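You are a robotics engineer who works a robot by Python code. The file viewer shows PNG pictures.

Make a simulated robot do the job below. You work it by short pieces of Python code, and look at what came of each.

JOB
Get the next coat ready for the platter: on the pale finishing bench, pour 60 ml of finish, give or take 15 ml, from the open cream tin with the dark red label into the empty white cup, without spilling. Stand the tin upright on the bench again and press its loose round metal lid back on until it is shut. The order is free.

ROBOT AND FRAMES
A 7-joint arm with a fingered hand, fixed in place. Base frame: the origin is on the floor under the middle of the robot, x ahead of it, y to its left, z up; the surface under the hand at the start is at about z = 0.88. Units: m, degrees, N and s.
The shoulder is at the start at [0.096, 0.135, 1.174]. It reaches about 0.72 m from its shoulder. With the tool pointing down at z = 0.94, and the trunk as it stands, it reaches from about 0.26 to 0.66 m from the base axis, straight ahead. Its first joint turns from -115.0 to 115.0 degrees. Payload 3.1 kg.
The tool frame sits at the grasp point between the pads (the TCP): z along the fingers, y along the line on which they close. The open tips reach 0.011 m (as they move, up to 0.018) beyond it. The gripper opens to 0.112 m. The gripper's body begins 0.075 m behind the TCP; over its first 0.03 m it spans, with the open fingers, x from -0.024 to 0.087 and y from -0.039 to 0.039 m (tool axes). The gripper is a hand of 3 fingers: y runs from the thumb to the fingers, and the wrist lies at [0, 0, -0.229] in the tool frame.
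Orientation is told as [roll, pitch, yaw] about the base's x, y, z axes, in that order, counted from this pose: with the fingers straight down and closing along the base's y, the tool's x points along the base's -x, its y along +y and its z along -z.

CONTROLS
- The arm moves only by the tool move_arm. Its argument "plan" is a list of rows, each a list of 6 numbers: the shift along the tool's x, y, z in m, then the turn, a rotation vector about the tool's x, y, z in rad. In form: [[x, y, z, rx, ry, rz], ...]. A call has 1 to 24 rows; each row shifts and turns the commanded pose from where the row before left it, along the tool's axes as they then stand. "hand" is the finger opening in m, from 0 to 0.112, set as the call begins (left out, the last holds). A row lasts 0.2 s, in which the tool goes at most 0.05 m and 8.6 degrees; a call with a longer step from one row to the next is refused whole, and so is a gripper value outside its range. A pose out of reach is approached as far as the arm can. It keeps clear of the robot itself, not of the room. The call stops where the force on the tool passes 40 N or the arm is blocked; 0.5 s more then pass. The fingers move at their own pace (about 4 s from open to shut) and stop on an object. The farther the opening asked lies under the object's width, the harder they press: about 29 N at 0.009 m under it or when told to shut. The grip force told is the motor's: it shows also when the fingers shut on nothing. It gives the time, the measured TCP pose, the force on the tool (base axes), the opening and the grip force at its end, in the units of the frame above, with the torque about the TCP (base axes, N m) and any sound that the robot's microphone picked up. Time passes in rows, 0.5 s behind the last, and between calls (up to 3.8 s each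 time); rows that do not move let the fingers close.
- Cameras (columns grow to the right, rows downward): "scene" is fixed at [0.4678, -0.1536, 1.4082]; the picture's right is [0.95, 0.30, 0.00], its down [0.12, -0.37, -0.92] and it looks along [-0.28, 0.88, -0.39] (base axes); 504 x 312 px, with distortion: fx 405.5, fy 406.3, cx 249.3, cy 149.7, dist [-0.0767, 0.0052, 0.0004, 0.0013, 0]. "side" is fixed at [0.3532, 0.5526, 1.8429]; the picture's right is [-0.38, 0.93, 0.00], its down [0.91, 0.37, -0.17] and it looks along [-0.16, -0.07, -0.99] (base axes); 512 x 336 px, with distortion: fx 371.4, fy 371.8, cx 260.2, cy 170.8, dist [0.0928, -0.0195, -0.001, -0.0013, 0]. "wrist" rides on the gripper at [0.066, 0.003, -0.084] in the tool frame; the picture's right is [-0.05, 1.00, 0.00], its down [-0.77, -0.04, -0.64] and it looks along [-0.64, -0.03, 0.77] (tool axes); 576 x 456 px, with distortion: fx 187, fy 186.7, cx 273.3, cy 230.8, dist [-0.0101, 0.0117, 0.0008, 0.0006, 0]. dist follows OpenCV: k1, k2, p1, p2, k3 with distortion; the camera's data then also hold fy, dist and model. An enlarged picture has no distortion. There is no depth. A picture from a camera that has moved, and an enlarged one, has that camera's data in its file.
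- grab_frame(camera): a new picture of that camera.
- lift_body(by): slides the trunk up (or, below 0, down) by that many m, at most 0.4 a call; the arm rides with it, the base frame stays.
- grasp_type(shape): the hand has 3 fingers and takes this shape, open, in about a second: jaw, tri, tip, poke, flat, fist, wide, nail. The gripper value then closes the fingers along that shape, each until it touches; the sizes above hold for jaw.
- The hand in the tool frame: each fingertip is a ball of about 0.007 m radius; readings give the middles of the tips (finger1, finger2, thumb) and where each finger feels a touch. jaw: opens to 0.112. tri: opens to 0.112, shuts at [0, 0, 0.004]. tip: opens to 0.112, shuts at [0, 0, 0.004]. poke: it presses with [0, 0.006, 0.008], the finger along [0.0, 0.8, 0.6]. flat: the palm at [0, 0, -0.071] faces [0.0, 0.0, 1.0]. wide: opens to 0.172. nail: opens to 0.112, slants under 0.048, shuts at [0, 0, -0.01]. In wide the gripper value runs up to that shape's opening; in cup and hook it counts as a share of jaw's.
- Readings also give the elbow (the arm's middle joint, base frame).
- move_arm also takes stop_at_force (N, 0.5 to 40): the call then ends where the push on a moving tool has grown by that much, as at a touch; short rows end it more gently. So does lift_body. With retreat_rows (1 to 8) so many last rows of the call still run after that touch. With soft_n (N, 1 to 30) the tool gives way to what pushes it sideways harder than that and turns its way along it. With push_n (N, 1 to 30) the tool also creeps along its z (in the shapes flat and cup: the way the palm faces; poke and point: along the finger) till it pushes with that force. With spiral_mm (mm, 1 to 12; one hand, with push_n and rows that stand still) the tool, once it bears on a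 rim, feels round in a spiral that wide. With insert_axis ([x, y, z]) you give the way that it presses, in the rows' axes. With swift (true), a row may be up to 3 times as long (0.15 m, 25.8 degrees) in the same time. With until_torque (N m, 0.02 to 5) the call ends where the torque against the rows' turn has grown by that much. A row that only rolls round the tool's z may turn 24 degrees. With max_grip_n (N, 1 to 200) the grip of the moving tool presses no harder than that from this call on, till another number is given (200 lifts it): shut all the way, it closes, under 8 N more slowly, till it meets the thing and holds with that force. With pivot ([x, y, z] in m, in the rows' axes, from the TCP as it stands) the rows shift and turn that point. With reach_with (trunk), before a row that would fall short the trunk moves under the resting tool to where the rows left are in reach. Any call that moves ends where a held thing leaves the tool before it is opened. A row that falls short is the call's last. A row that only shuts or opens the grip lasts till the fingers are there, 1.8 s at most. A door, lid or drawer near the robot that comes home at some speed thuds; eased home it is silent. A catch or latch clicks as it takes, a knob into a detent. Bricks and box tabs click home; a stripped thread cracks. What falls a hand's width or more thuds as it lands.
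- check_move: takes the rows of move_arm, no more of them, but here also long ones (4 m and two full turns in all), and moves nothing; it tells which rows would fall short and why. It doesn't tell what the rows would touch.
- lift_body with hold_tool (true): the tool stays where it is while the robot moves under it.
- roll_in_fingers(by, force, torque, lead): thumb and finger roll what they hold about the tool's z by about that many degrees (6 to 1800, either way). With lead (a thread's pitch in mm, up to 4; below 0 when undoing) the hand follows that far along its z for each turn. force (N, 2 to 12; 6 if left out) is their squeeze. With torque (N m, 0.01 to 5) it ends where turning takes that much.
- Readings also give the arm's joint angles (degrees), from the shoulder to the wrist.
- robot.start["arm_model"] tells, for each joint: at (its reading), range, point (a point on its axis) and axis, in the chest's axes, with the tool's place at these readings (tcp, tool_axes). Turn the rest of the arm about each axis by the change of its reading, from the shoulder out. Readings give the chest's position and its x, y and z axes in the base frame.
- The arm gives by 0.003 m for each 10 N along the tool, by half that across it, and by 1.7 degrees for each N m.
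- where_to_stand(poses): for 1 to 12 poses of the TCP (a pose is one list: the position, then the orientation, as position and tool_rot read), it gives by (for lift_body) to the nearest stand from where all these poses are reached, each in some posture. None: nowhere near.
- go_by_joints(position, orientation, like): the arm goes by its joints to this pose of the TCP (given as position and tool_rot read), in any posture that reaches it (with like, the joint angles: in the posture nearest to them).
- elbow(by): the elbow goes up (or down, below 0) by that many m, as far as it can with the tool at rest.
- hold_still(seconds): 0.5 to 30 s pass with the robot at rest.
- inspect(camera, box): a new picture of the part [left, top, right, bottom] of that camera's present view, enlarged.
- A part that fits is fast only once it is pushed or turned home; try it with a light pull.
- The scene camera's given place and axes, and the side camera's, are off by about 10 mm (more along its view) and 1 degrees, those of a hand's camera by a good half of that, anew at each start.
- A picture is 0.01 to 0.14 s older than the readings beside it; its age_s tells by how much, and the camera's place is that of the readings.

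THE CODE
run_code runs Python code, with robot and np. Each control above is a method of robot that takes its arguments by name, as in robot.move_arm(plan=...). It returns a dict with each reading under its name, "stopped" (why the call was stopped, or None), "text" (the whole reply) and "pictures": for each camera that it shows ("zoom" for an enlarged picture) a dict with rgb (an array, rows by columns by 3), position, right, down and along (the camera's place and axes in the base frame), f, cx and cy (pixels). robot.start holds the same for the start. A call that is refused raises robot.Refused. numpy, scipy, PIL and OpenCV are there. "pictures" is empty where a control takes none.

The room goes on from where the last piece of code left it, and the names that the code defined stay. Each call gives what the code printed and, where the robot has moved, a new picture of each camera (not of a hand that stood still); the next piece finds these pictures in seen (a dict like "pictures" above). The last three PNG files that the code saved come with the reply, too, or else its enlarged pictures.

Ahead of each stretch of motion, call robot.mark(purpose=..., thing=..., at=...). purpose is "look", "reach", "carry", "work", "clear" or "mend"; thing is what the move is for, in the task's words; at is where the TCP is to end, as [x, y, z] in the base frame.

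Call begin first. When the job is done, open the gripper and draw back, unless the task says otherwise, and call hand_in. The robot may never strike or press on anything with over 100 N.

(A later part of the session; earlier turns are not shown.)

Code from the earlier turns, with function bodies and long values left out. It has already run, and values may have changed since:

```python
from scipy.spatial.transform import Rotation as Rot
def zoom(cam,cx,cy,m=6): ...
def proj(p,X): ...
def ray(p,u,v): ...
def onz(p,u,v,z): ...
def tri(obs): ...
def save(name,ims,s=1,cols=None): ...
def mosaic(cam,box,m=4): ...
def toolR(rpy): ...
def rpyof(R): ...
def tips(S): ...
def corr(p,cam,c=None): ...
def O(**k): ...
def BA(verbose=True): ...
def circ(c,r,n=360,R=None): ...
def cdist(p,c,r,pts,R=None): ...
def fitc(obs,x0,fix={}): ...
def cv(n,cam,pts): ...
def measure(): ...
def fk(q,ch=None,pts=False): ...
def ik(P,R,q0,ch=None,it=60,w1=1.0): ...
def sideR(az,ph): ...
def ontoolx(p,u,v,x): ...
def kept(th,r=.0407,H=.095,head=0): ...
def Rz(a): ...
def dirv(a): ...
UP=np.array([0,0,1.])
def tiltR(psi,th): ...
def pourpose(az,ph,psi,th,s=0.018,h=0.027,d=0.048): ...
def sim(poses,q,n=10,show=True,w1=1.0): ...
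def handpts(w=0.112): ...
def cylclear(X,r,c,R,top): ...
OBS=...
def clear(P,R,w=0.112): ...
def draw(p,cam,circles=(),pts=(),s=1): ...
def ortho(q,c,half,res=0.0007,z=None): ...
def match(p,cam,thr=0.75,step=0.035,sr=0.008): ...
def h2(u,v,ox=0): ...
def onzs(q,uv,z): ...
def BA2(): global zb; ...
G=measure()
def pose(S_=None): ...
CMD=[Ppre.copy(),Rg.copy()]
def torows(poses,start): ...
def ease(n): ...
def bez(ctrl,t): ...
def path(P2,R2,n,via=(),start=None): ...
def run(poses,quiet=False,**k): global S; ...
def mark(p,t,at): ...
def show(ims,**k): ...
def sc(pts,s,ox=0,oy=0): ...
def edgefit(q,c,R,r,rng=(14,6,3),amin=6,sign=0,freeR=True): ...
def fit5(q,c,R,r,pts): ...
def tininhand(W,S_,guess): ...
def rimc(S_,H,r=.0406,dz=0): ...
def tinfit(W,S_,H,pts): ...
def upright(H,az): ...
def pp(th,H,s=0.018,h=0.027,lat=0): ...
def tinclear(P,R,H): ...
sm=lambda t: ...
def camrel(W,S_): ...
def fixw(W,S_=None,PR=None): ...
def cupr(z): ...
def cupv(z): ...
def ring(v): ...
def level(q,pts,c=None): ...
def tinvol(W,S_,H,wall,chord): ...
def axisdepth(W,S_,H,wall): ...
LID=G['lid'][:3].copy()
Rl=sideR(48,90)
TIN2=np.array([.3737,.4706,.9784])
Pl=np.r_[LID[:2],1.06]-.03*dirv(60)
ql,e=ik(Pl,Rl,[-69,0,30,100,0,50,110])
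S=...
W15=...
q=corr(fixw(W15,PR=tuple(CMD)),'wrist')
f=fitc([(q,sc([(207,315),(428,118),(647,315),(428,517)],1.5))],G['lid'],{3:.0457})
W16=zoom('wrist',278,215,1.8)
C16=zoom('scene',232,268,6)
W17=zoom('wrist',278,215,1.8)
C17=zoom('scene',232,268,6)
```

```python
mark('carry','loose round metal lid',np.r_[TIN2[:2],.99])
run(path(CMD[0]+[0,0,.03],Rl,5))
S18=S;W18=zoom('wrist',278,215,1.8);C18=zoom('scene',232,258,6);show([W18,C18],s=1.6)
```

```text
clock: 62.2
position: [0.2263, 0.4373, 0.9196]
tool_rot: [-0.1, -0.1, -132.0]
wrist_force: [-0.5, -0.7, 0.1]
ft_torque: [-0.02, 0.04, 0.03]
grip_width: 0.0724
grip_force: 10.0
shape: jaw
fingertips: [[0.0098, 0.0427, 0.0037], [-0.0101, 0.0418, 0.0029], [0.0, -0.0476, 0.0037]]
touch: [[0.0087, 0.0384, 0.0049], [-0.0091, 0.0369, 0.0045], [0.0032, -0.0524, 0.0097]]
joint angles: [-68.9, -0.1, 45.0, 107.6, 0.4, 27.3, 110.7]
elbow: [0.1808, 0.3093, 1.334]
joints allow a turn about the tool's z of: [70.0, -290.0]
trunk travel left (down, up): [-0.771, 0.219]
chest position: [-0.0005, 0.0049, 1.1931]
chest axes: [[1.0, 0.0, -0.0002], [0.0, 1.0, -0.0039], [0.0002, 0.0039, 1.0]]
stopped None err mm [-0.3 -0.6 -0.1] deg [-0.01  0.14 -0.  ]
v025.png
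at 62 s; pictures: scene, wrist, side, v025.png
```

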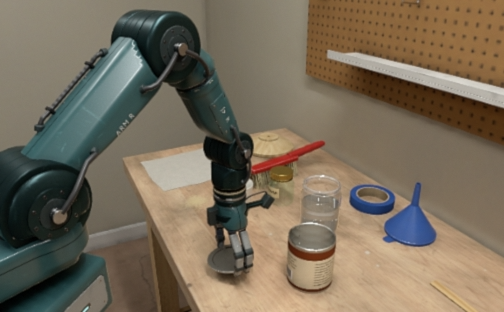

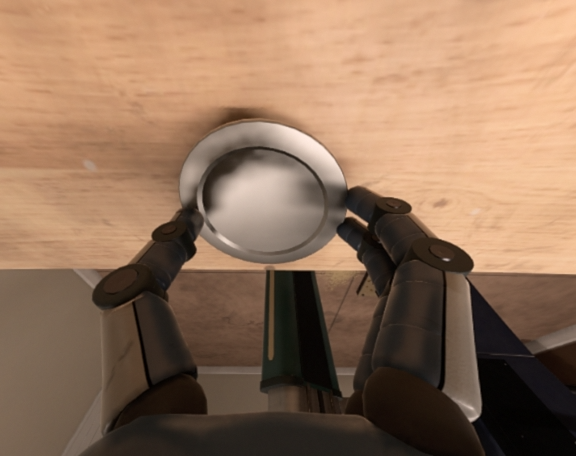

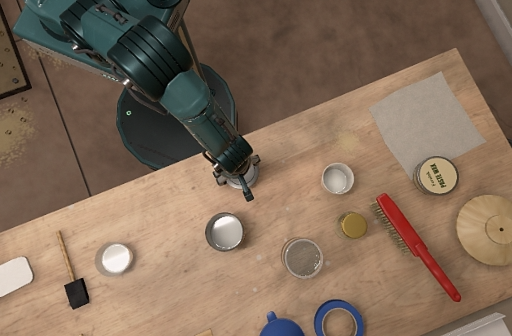

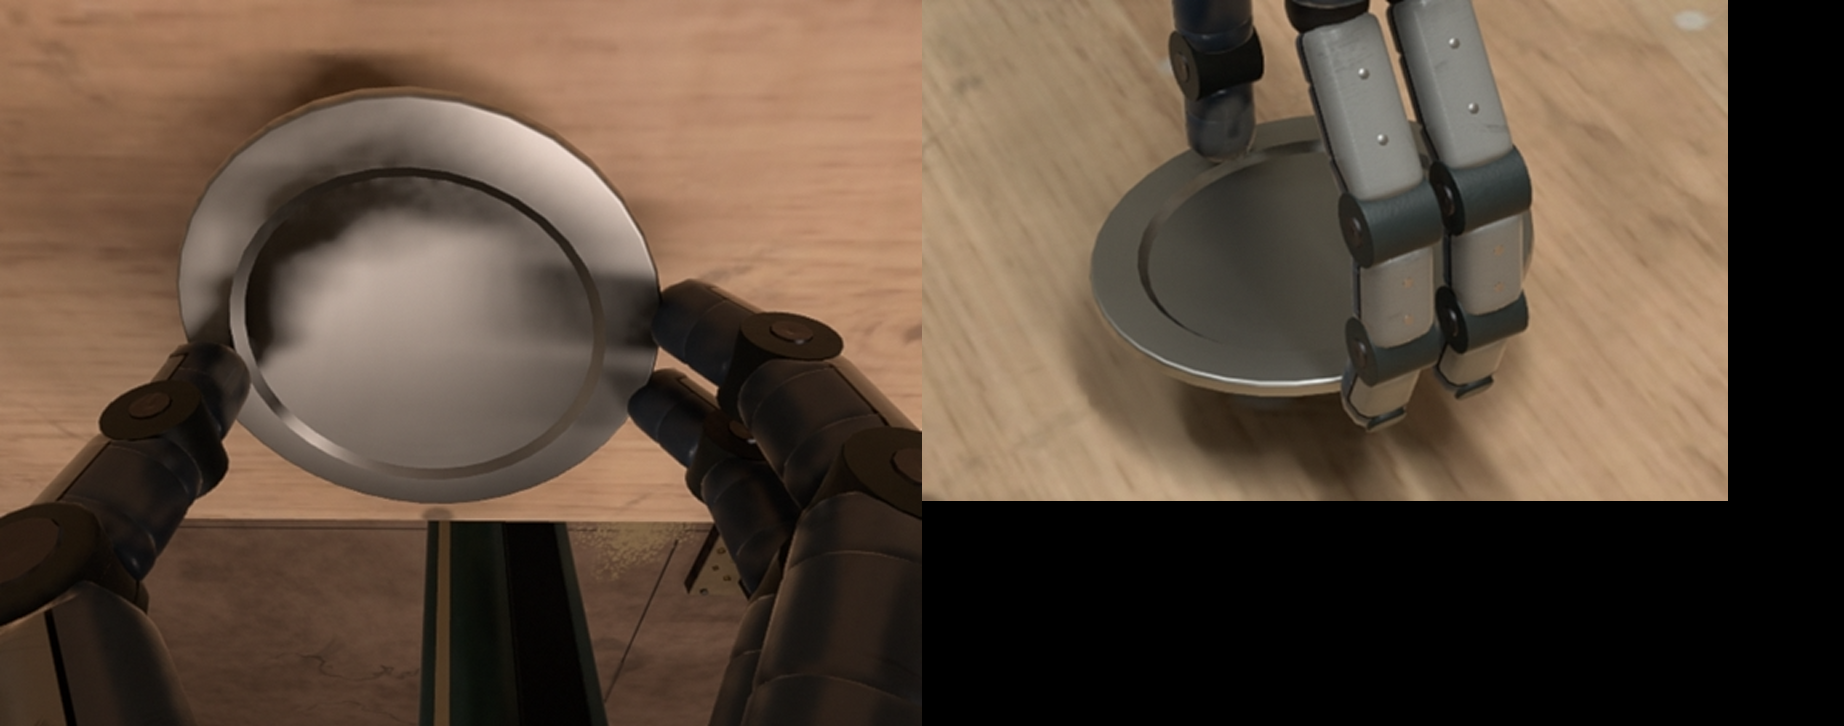

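```python
W19=zoom('wrist',278,215,1.8);C19=zoom('scene',232,262,5);show([W19,C19],s=1.6)
```

```text
v026.png
at 62 s; pictures: v026.png
```

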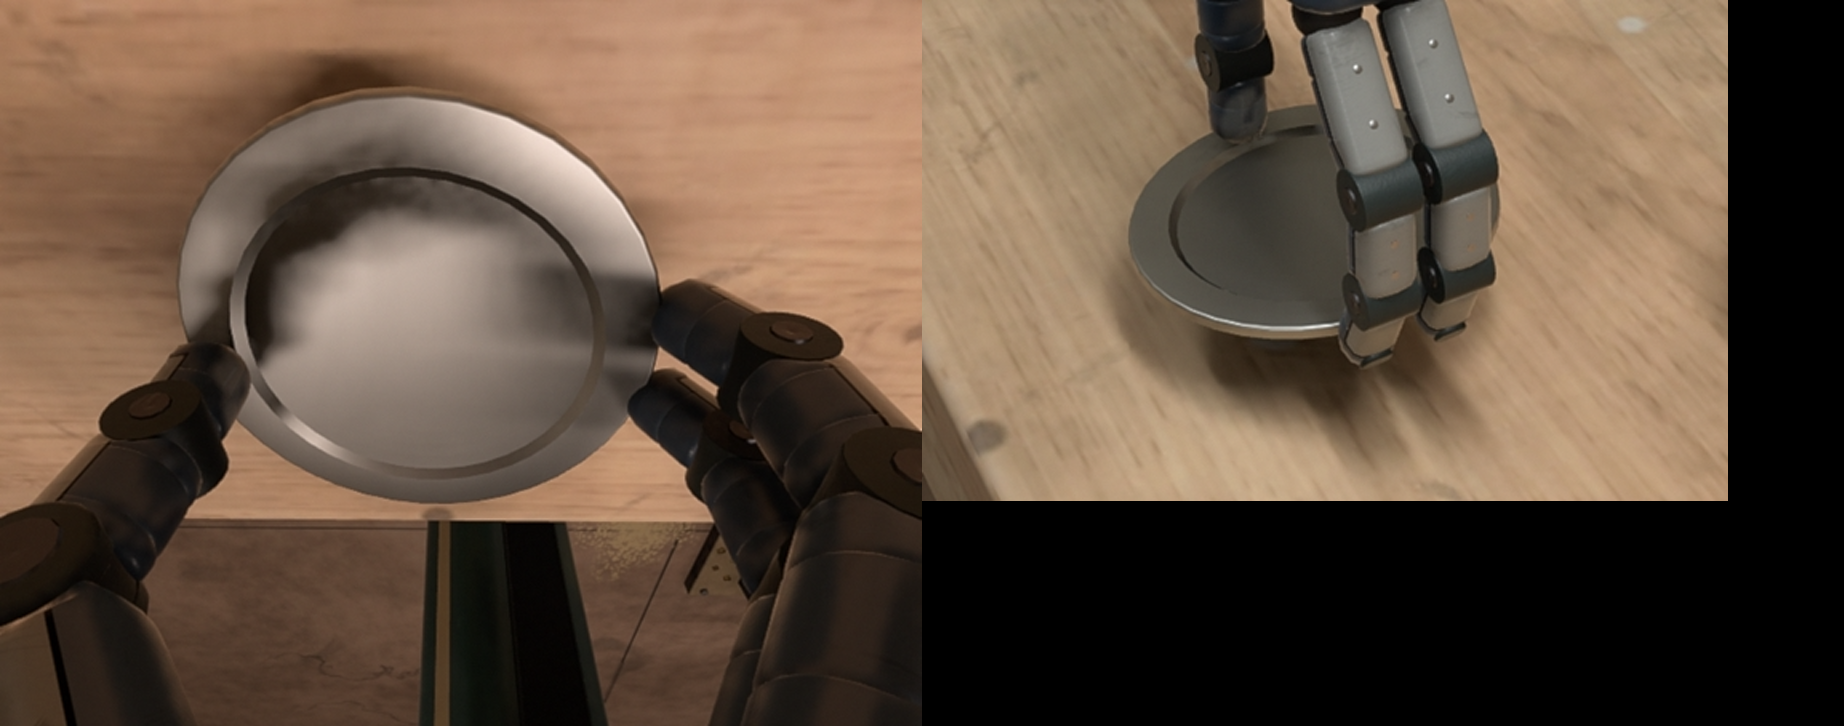

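```python
P,R=pose();q=corr(fixw(W19),'wrist')
c,Rt=fit5(q,P+R@[0,-.008,.007],np.eye(3),.0358,sc([(229,305),(400,167),(606,335),(428,479),(560,240),(285,415),(280,205)],1.6))
print('lid in tool',R.T@(c-P),R.T@Rt[:,2])
low=(circ(c-.006*Rt[:,2],.041,72,Rt)[:,2].min()-P[2]);print(low)
Pn=np.r_[CMD[0][:2],0.8795-low]
mark('mend','loose round metal lid',Pn)
run(path(Pn,Rl,5))
run([tuple(CMD)],hand=0.11,quiet=True)
W20=zoom('wrist',278,215,1.8);C20=zoom('scene',232,268,6);show([W20,C20],s=1.6)
```

```text
lid in tool [ 0.0015461  -0.0082359   0.00632273] [-0.06794065 -0.13719716 -0.98821101]
-0.0184239061968291
clock: 63.5
position: [0.2268, 0.4381, 0.897]
tool_rot: [-0.1, -0.1, -132.0]
wrist_force: [-0.1, 1.3, -0.3]
ft_torque: [0.02, 0.01, 0.0]
grip_width: 0.0724
grip_force: 10.1
shape: jaw
fingertips: [[0.0098, 0.0427, 0.0037], [-0.0101, 0.0418, 0.0029], [0.0, -0.0476, 0.0037]]
touch: [[0.0089, 0.038, 0.0047], [-0.0087, 0.0376, 0.0062], [0.0031, -0.052, 0.01]]
joint angles: [-68.8, -0.2, 49.4, 106.4, 0.5, 24.0, 110.7]
elbow: [0.1809, 0.3173, 1.3216]
joints allow a turn about the tool's z of: [70.0, -290.0]
trunk travel left (down, up): [-0.771, 0.219]
chest position: [-0.0004, 0.0049, 1.1931]
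chest axes: [[1.0, 0.0, -0.0002], [0.0, 1.0, -0.0039], [0.0002, 0.0039, 1.0]]
stopped None err mm [ 0.2  0.2 -0.9] deg [-0.01  0.14 -0.  ]
stopped None err mm [-0.   0.2 -0.8] deg [-0.01  0.14 -0.  ]
v027.png
at 65 s; pictures: scene, wrist, side, v027.png
```

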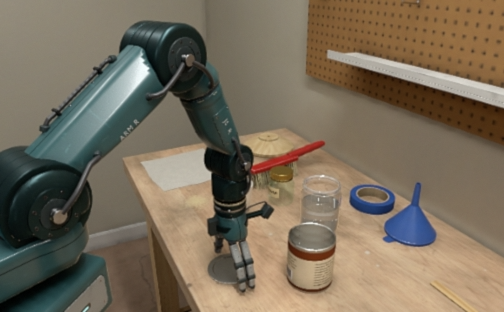

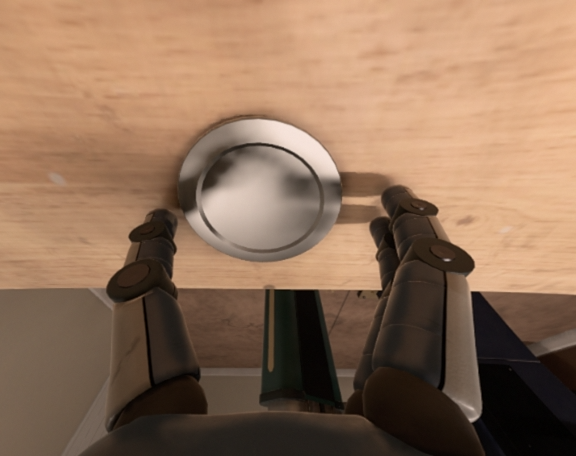

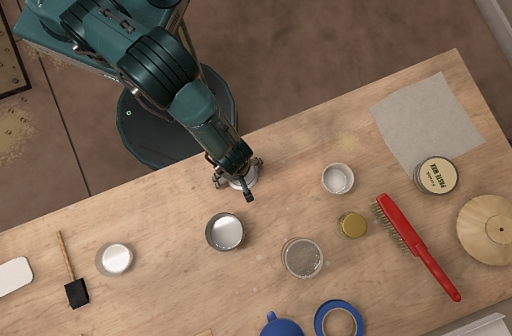

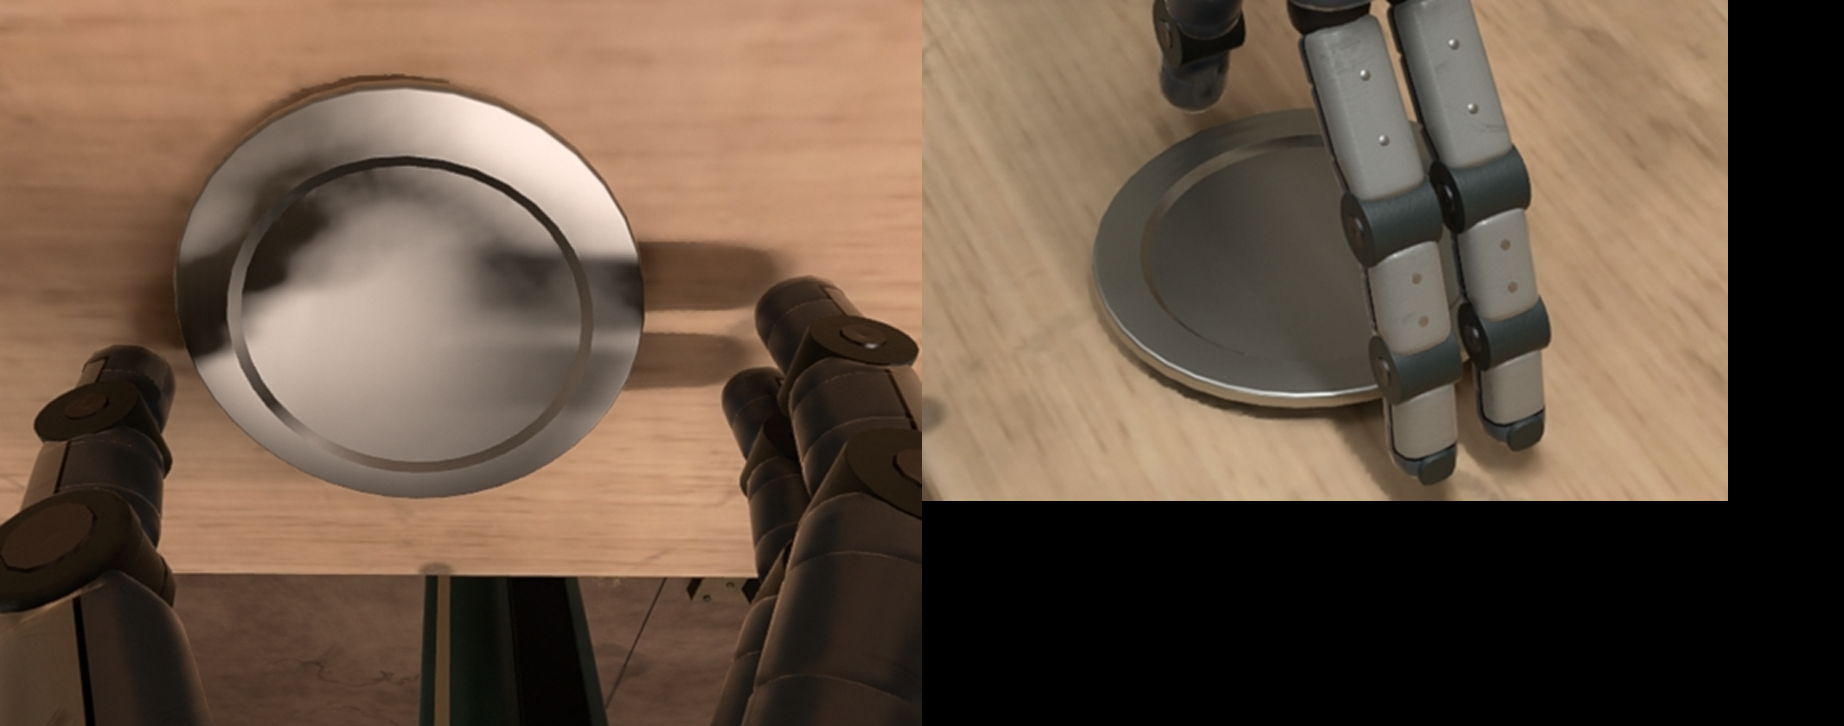

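```python
q=corr(fixw(W20,PR=tuple(CMD)),'wrist')
f=fitc([(q,sc([(175,285),(395,86),(645,305),(420,498)],1.6))],G['lid'],{3:.0457});print(f)
L2=f[0][:3];Rl2=Rl@Rot.from_euler('x',-0.6,degrees=True).as_matrix()
Pn=np.r_[L2[:2],.8889]
mark('mend','loose round metal lid',Pn)
run(path(Pn,Rl2,5,via=[np.r_[L2[:2],.896]]),hand=0.099)
run([tuple(CMD)],hand=0.084,max_grip_n=5)
S21=S;W21=zoom('wrist',278,215,1.8);C21=zoom('scene',232,268,6);show([W21,C21],s=1.6)
```

```text
(array([0.22066483, 0.44445369, 0.88605666, 0.0457    ]), np.float64(0.2))
clock: 66.4
position: [0.2208, 0.4438, 0.8902]
tool_rot: [0.2, 0.0, -132.2]
wrist_force: [1.1, -1.7, 7.0]
ft_torque: [0.09, 0.12, -0.02]
grip_width: 0.0986
grip_force: 0.2
shape: jaw
fingertips: [[0.01, 0.0559, 0.0051], [-0.0093, 0.0553, 0.0047], [0.0001, -0.0559, 0.005]]
touch: [[0.0099, 0.059, 0.0111], [-0.0105, 0.0587, 0.0105], [-0.0001, -0.0609, 0.0094]]
joint angles: [-69.8, -0.4, 51.6, 104.0, -0.3, 24.2, 112.6]
elbow: [0.18, 0.3266, 1.3145]
joints allow a turn about the tool's z of: [60.0, -300.0]
trunk travel left (down, up): [-0.771, 0.219]
chest position: [0.0014, 0.0047, 1.1937]
chest axes: [[1.0, -0.0002, -0.0002], [0.0002, 1.0, -0.0028], [0.0002, 0.0028, 1.0]]
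stopped None err mm [ 0.1 -0.7  1.3] deg [ 0.27  0.3  -0.2 ]
clock: 67.7
position: [0.2206, 0.4444, 0.8895]
tool_rot: [0.5, 0.1, -132.1]
wrist_force: [-0.7, 0.4, 6.3]
mean force: [0.07, -0.14, 6.06]
ft_torque: [0.02, 0.07, 0.01]
grip_width: 0.0858
grip_force: 4.9
shape: jaw
fingertips: [[0.0099, 0.0477, 0.0042], [-0.0104, 0.0489, 0.0042], [0.0002, -0.0537, 0.004]]
touch: [[0.0092, 0.0463, 0.0065], [-0.0097, 0.0497, 0.0081], [0.0, -0.0536, 0.0077]]
joint angles: [-70.0, -0.3, 51.5, 104.1, -0.9, 24.3, 113.3]
elbow: [0.1777, 0.3242, 1.3131]
joints allow a turn about the tool's z of: [60.0, -300.0]
trunk travel left (down, up): [-0.771, 0.219]
chest position: [0.0002, 0.0036, 1.1934]
chest axes: [[1.0, 0.0, 0.0002], [0.0, 1.0, -0.0033], [-0.0002, 0.0033, 1.0]]
stopped None err mm [-0.1 -0.1  0.6] deg [ 0.14  0.01 -0.1 ]
v028.png
at 68 s; pictures: scene, wrist, side, v028.png
```

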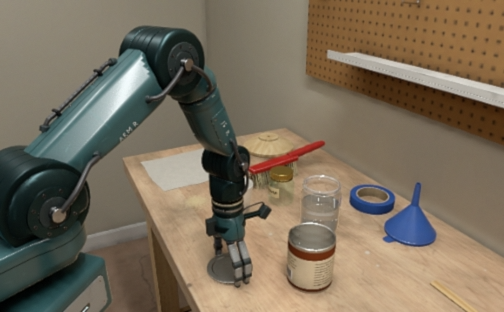

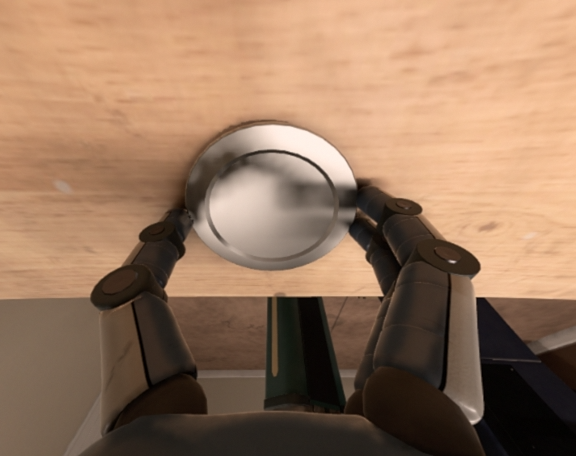

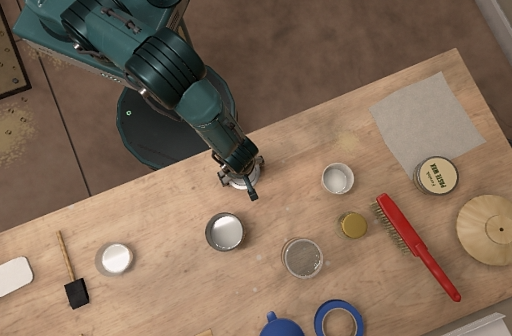

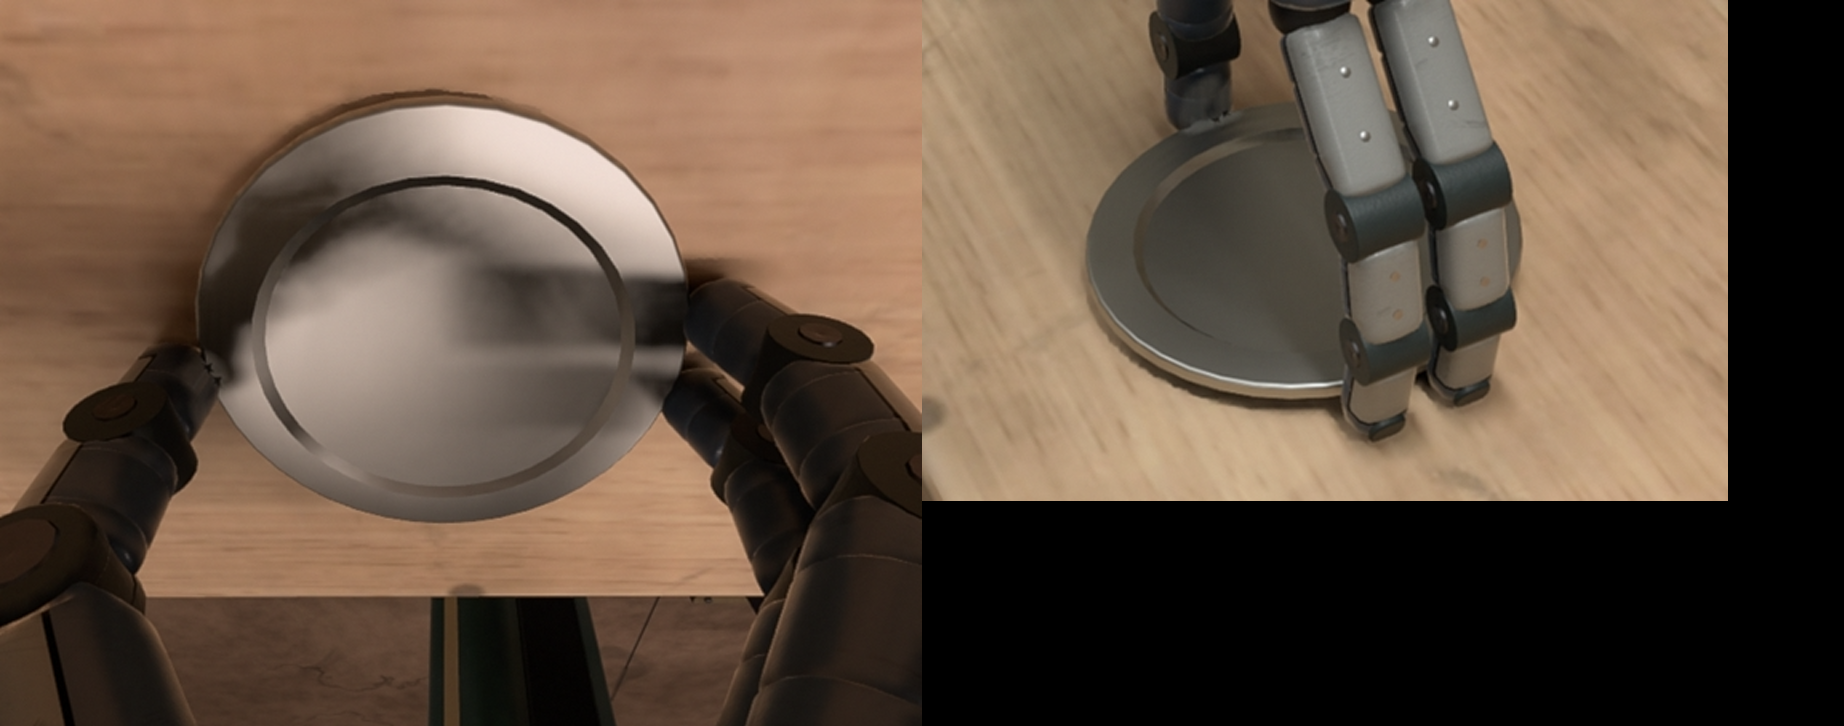

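```python
mark('carry','loose round metal lid',np.r_[TIN2[:2],.99])
run(path(CMD[0]+[0,0,.03],Rl2,6))
S22=S;W22=zoom('wrist',278,215,1.8);C22=zoom('scene',232,258,6);show([W22,C22],s=1.6)
```

```text
clock: 69.3
position: [0.221, 0.4447, 0.9189]
tool_rot: [0.6, 0.0, -132.1]
wrist_force: [-0.5, -0.1, -0.6]
ft_torque: [0.03, 0.01, 0.01]
grip_width: 0.0852
grip_force: 3.3
shape: jaw
fingertips: [[0.0099, 0.0477, 0.0042], [-0.0096, 0.0478, 0.0049], [0.0002, -0.0537, 0.004]]
touch: [[0.0087, 0.0437, 0.0037], [-0.0093, 0.0432, 0.0049], [0.0008, -0.0469, 0.0038]]
joint angles: [-70.0, -0.4, 45.8, 106.1, -1.1, 28.1, 113.5]
elbow: [0.1746, 0.3125, 1.3327]
joints allow a turn about the tool's z of: [60.0, -300.0]
trunk travel left (down, up): [-0.771, 0.219]
chest position: [0.0001, 0.0046, 1.1938]
chest axes: [[1.0, 0.0, -0.0001], [0.0, 1.0, -0.0038], [0.0001, 0.0038, 1.0]]
stopped None err mm [0.3 0.2 0. ] deg [-0.   0.  -0.1]
v029.png
at 69 s; pictures: scene, wrist, side, v029.png
```

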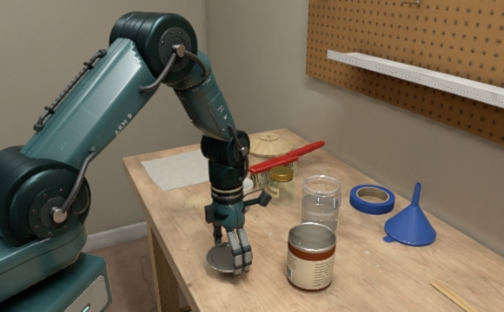

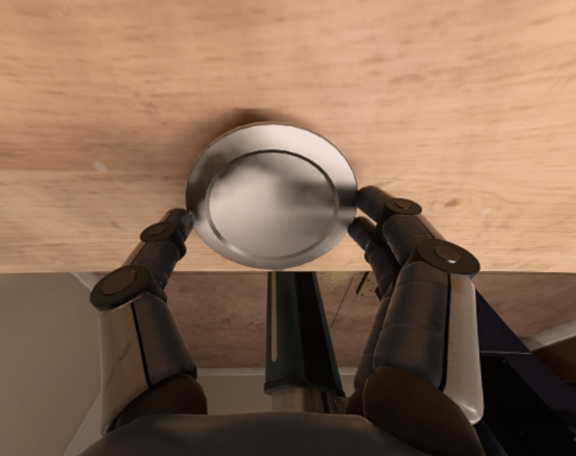

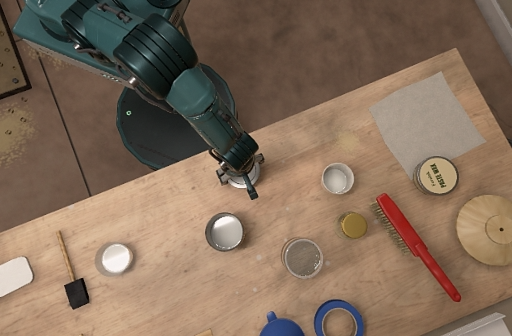

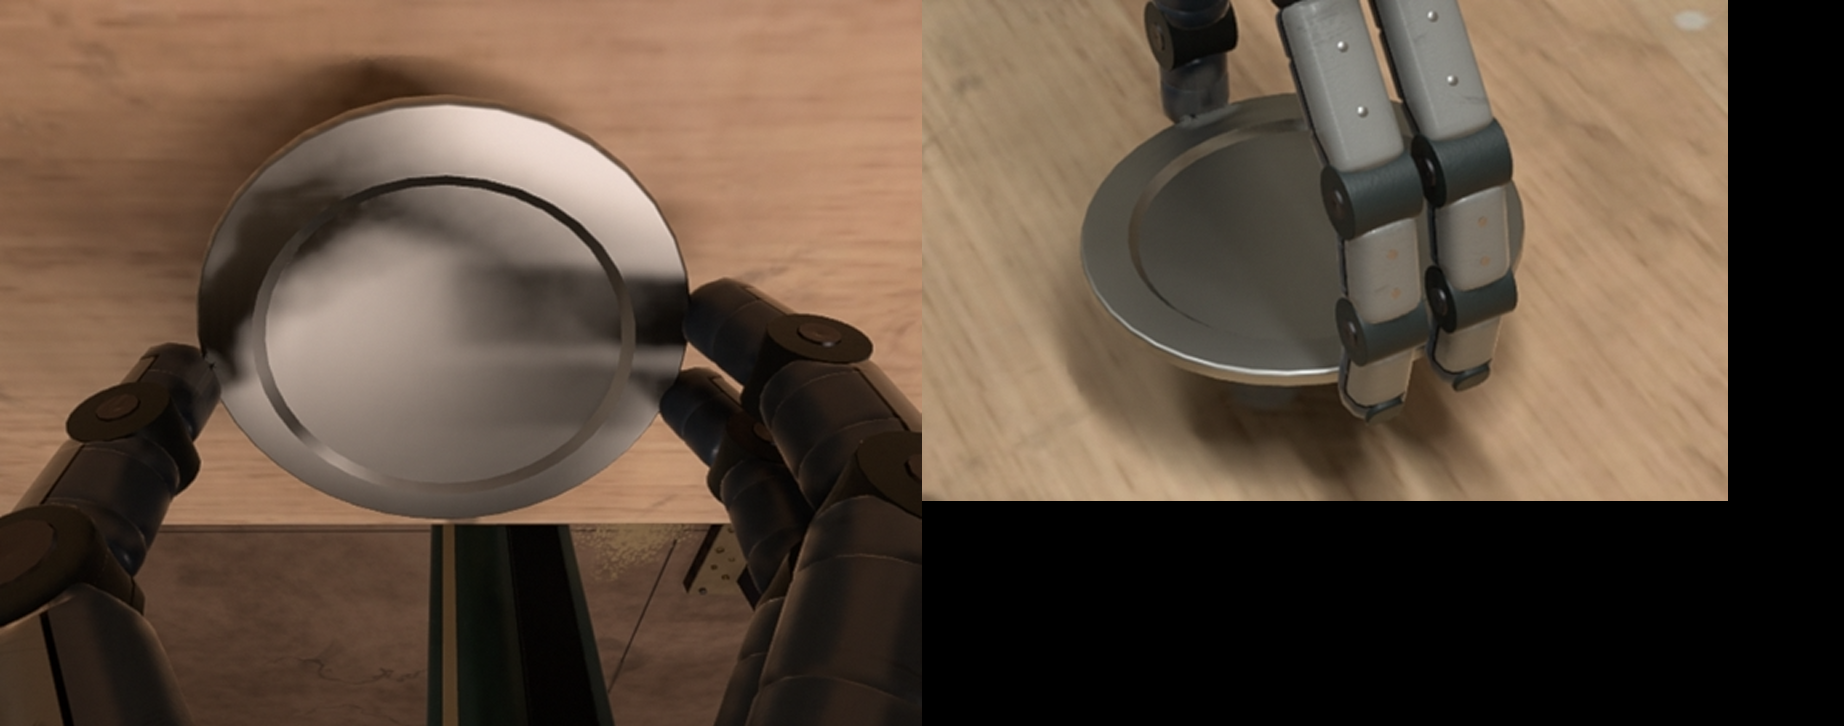

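```python
def lidfit(W,PR,pts=None,Hl=None):
    P,R=PR;q=corr(fixw(W,PR=PR),'wrist')
    if pts is not None: c,Rt=fit5(q,P+R@[0,0,.004],np.eye(3),.0358,pts)
    else: c,Rt=P+R@Hl[0],R@Hl[1]
    c,Rt,n,e=edgefit(q,c,Rt,.0358,rng=(2.5,2),amin=3)
    print('lid in tool',(R.T@(c-P)*1e3).round(2),np.degrees((R.T@Rt)[:2,2]).round(2),'world',c.round(4),np.degrees(Rt[:2,2]).round(2),n,e)
    return R.T@(c-P),R.T@Rt
HL0=lidfit(W21,pose(S21),sc([(251,325),(445,175),(635,330),(445,496)],1.6))
HL=lidfit(W22,tuple(CMD),sc([(252,325),(445,175),(636,330),(445,494)],1.6))
Rp=Rl2.copy()
Ph=np.r_[TIN2[:2],.998]-Rp@HL[0]
poses=path(Ph,Rp,15,via=[np.r_[CMD[0][:2],1.06],np.r_[.33,.463,1.05]])
print([(round(cylclear(circ(P+R@HL[0]-[0,0,.006],.046,72),0,*OBS['tin']),3),clear(P,R,.088)['tin']) for P,R in poses])
mark('carry','loose round metal lid',Ph-[0,0,.014])
run(poses)
S23=S;W23=zoom('wrist',275,195,2);C23=zoom('scene',311,238,6);D23=zoom('side',224,231,6)
HL=lidfit(W23,tuple(CMD),Hl=HL)
lc=np.r_[CMD[0]+CMD[1]@HL[0],.0457]
show([draw(fixw(W23,PR=tuple(CMD)),'wrist',[lc,np.r_[TIN2,.0438]],[],1.6),draw(C23,'scene',[lc,np.r_[TIN2,.0438]],[],1.8),draw(D23,'side',[lc,np.r_[TIN2,.0438]],[],1.8)],cols=2)
```

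```text
lid in tool [ 0.11 -2.57  4.05] [-0.17  0.37] world [0.2188 0.4462 0.8854] [-0.27 -0.11] 111 0.22
lid in tool [ 0.25 -2.52  4.28] [-1.19  0.4 ] world [0.219  0.4463 0.9146] [-0.95 -0.75] 105 0.22
[(np.float64(0.067), 0.054), (np.float64(0.066), 0.062), (np.float64(0.064), 0.064), (np.float64(0.058), 0.059), (np.float64(0.049), 0.051), (np.float64(0.043), 0.046), (np.float64(0.041), 0.043), (np.float64(0.043), 0.041), (np.float64(0.043), 0.04), (np.float64(0.04), 0.036), (np.float64(0.033), 0.029), (np.float64(0.026), 0.022), (np.float64(0.019), 0.015), (np.float64(0.014), 0.011), (np.float64(0.012), 0.009)]
clock: 73.5
position: [0.3763, 0.4673, 1.0022]
tool_rot: [0.6, 0.0, -132.1]
wrist_force: [0.3, 0.2, 0.4]
ft_torque: [0.02, 0.02, -0.01]
grip_width: 0.0844
grip_force: 2.5
shape: jaw
fingertips: [[0.0104, 0.0489, 0.0034], [-0.0093, 0.0486, 0.0046], [0.0003, -0.0528, 0.0029]]
touch: [[0.009, 0.0425, 0.0037], [-0.008, 0.0422, 0.0035], [0.001, -0.0465, 0.004]]
joint angles: [-57.8, 2.3, 51.9, 67.0, -0.6, 61.0, 97.9]
elbow: [0.2488, 0.2876, 1.3114]
joints allow a turn about the tool's z of: [80.0, -280.0]
trunk travel left (down, up): [-0.771, 0.219]
chest position: [0.0013, 0.0053, 1.194]
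chest axes: [[1.0, 0.0, -0.0009], [0.0, 1.0, -0.0038], [0.0009, 0.0038, 1.0]]
stopped None err mm [ 0.9 -1.5 -0.1] deg [-0.   0.  -0.1]
lid in tool [ 0.29 -2.24  4.24] [-1.76  0.39] world [0.3739 0.4704 0.998 ] [-1.34 -1.17] 115 0.19
v030.png
at 74 s; pictures: scene, wrist, side, v030.png
```

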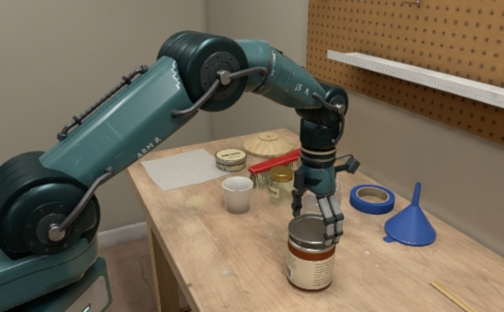

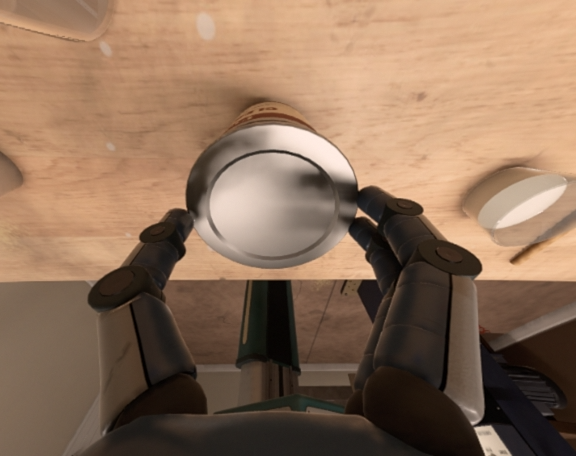

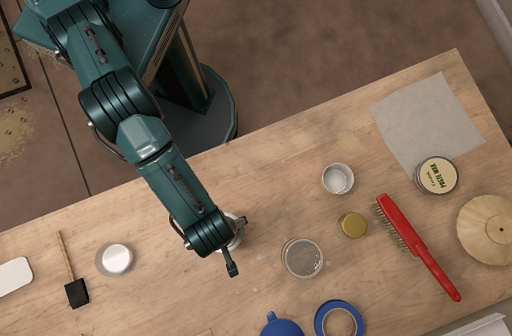

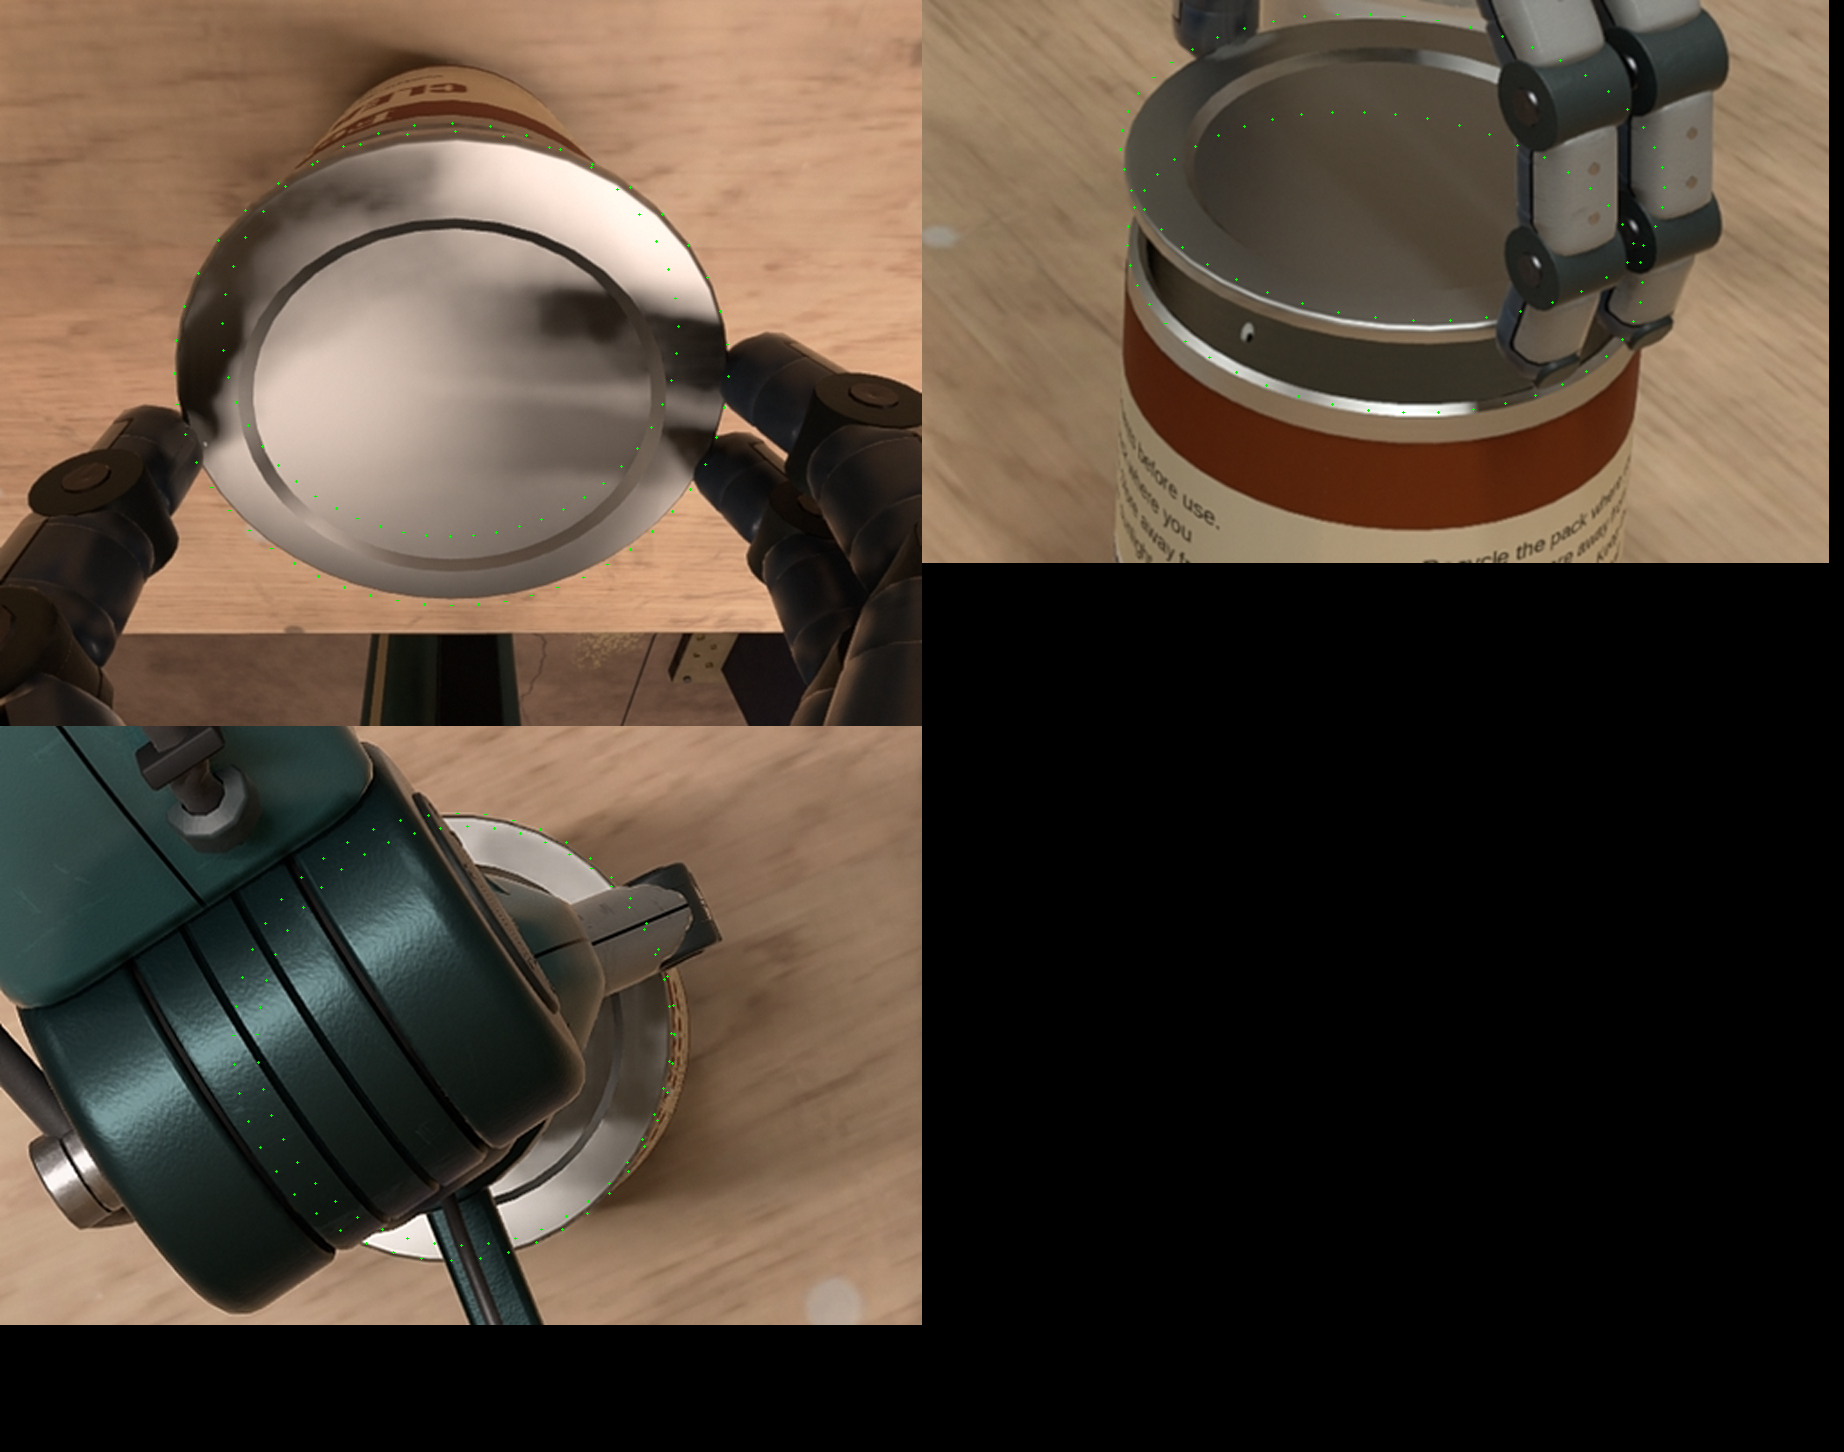

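```python
f=fitc([(corr(D23,'side'),sc([(470,815),(560,838),(672,1030),(600,1197),(440,1262)],1.8,0,726))],lc,{2:.997,3:.0457});print(f)
d=np.clip(TIN2[:2]-f[0][:2],-.0015,.0015);print(d)
a=CMD[1]@HL[1][:,2];v=np.cross(a,UP)*0.85;Rp=Rot.from_rotvec(v).as_matrix()@CMD[1]
cxy=lc[:2]+d
poses=[]
for z,t in [(.996,.35),(.9925,.8),(.9895,1),(.9875,1),(.986,1),(.985,1),(.984,1),(.9833,1)]:
    Rt=Rot.from_rotvec(v*t).as_matrix()@CMD[1];poses.append((np.r_[lc[:2]+d*t,z]-Rt@HL[0],Rt))
mark('carry','loose round metal lid',poses[-1][0])
run(poses,stop_at_force=3)
S24=S;W24=zoom('wrist',275,195,2);C24=zoom('scene',311,240,6);D24=zoom('side',224,231,6)
HL=lidfit(W24,tuple(CMD),Hl=HL)
seat=np.r_[TIN2[:2],.984,.0457]
show([W24['rgb'][60:400,70:500],draw(C24,'scene',[seat])[:,80:440],draw(D24,'side',[seat])[:,100:440]],s=1.6)
```

```text
(array([0.37427748, 0.46993382, 0.997     , 0.0457    ]), np.float64(0.9))
[-0.00057748  0.00066618]
clock: 75.6
position: [0.3755, 0.4702, 0.9868]
tool_rot: [0.6, -1.5, -132.1]
wrist_force: [1.0, 0.4, 0.5]
ft_torque: [-0.02, 0.03, 0.01]
grip_width: 0.0845
grip_force: 0.6
shape: jaw
fingertips: [[0.0104, 0.0489, 0.0034], [-0.0093, 0.0486, 0.0046], [0.0003, -0.0528, 0.0029]]
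touch: [[0.0093, 0.0422, 0.0045], [-0.0083, 0.0429, 0.0056], [0.0013, -0.0476, 0.0036]]
joint angles: [-57.7, 2.1, 55.2, 64.3, -0.4, 61.8, 97.9]
elbow: [0.2553, 0.2951, 1.2996]
joints allow a turn about the tool's z of: [80.0, -280.0]
trunk travel left (down, up): [-0.771, 0.219]
chest position: [0.0014, 0.0054, 1.194]
chest axes: [[1.0, 0.0, -0.0009], [0.0, 1.0, -0.0038], [0.0009, 0.0038, 1.0]]
stopped None err mm [ 0.6  0.7 -0.8] deg [-0.12 -0.13 -0.1 ]
lid in tool [ 0.36 -2.29  4.27] [-1.68  0.16] world [0.3734 0.4712 0.9833] [-0.31  0.04] 113 0.2
v031.png
at 76 s; pictures: scene, wrist, side
```

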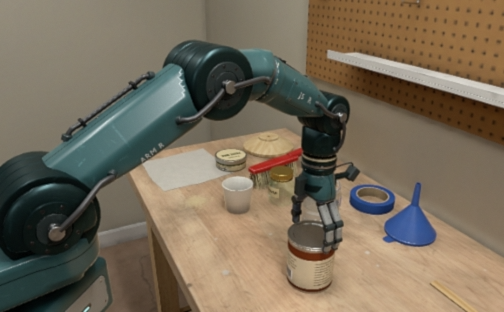

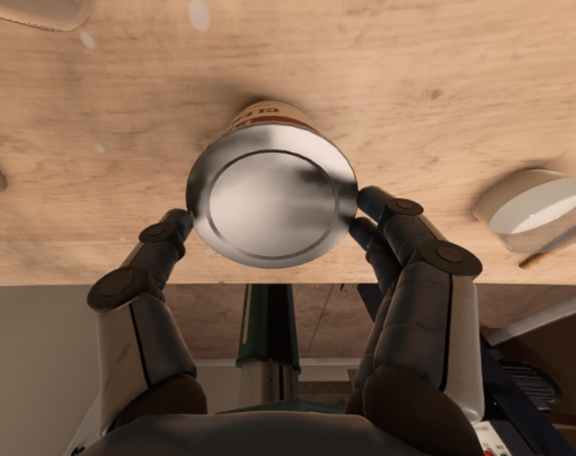

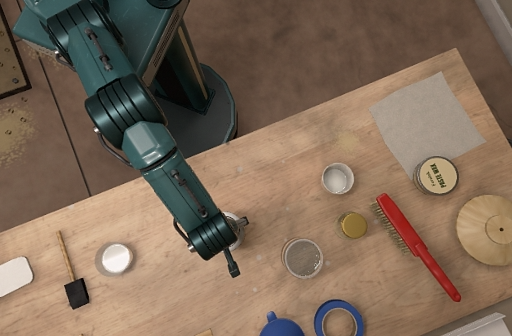

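View /workdir/runs/start0/v031.png

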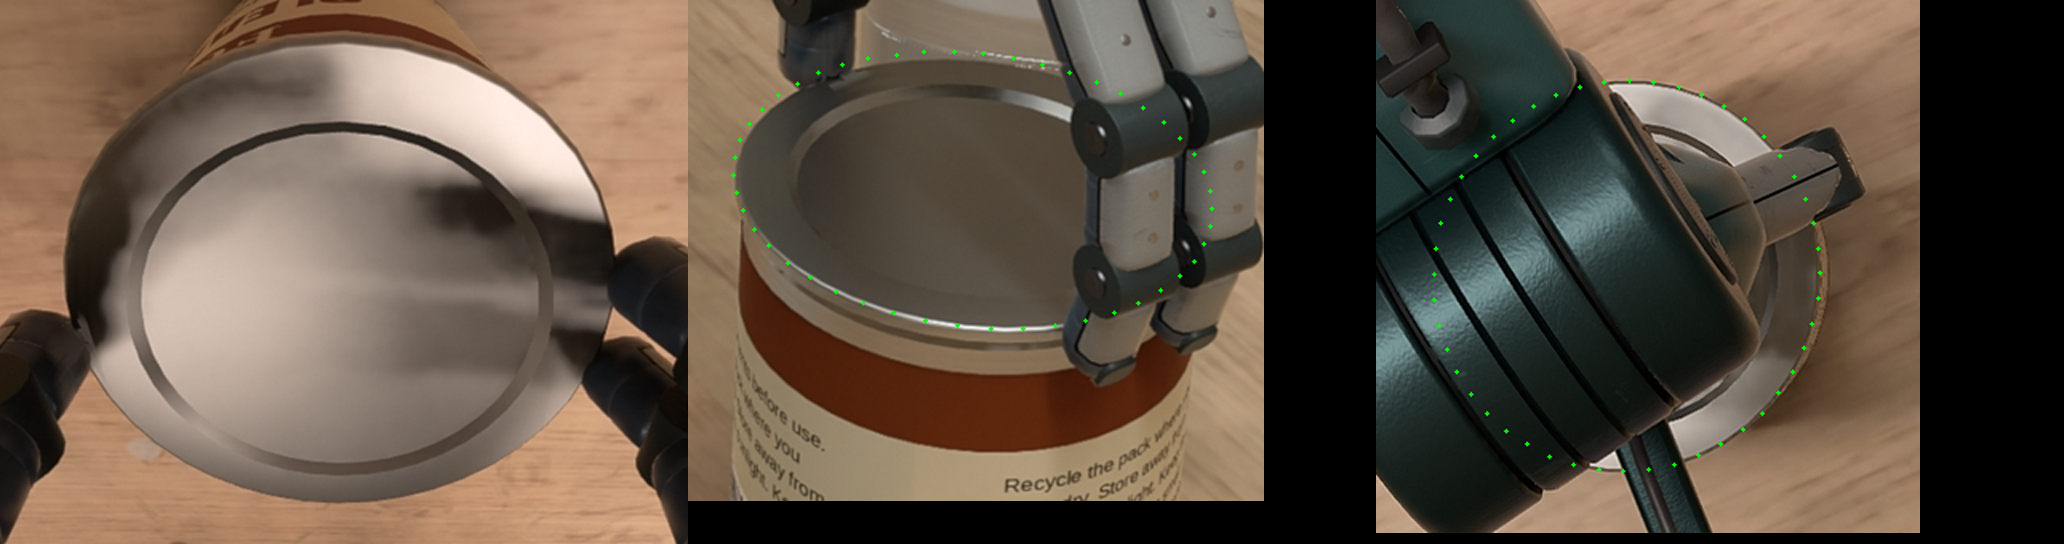

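```python
Pu=np.r_[TIN2[:2],1.007]
mark('clear','loose round metal lid',Pu)
run([(CMD[0]-[0,0,.0008],CMD[1])]*2,hand=0.097,quiet=True);print(S['grip_width'],S['wrist_force'],S.get('touch'))
run(path(Pu,Rl,4,via=[np.r_[CMD[0][:2],1.003]]),quiet=True)
W25=zoom('wrist',275,185,2.4);C25=zoom('scene',311,240,6);D25=zoom('side',224,231,6)
show([draw(fixw(W25,PR=tuple(CMD)),'wrist',[seat])[30:420,70:500],draw(C25,'scene',[])[:,80:440],draw(D25,'side',[seat])[:,100:440]],s=1.45)
```

```text
stopped None err mm [0.2 0.7 0. ] deg [-0.05 -0.2  -0.1 ]
0.0959 [0.2, -0.1, 1.0] None
stopped None err mm [ 0.6 -1.7  0.6] deg [ 0.01 -0.14 -0.1 ]
v032.png
at 78 s; pictures: scene, wrist, side, v032.png
```

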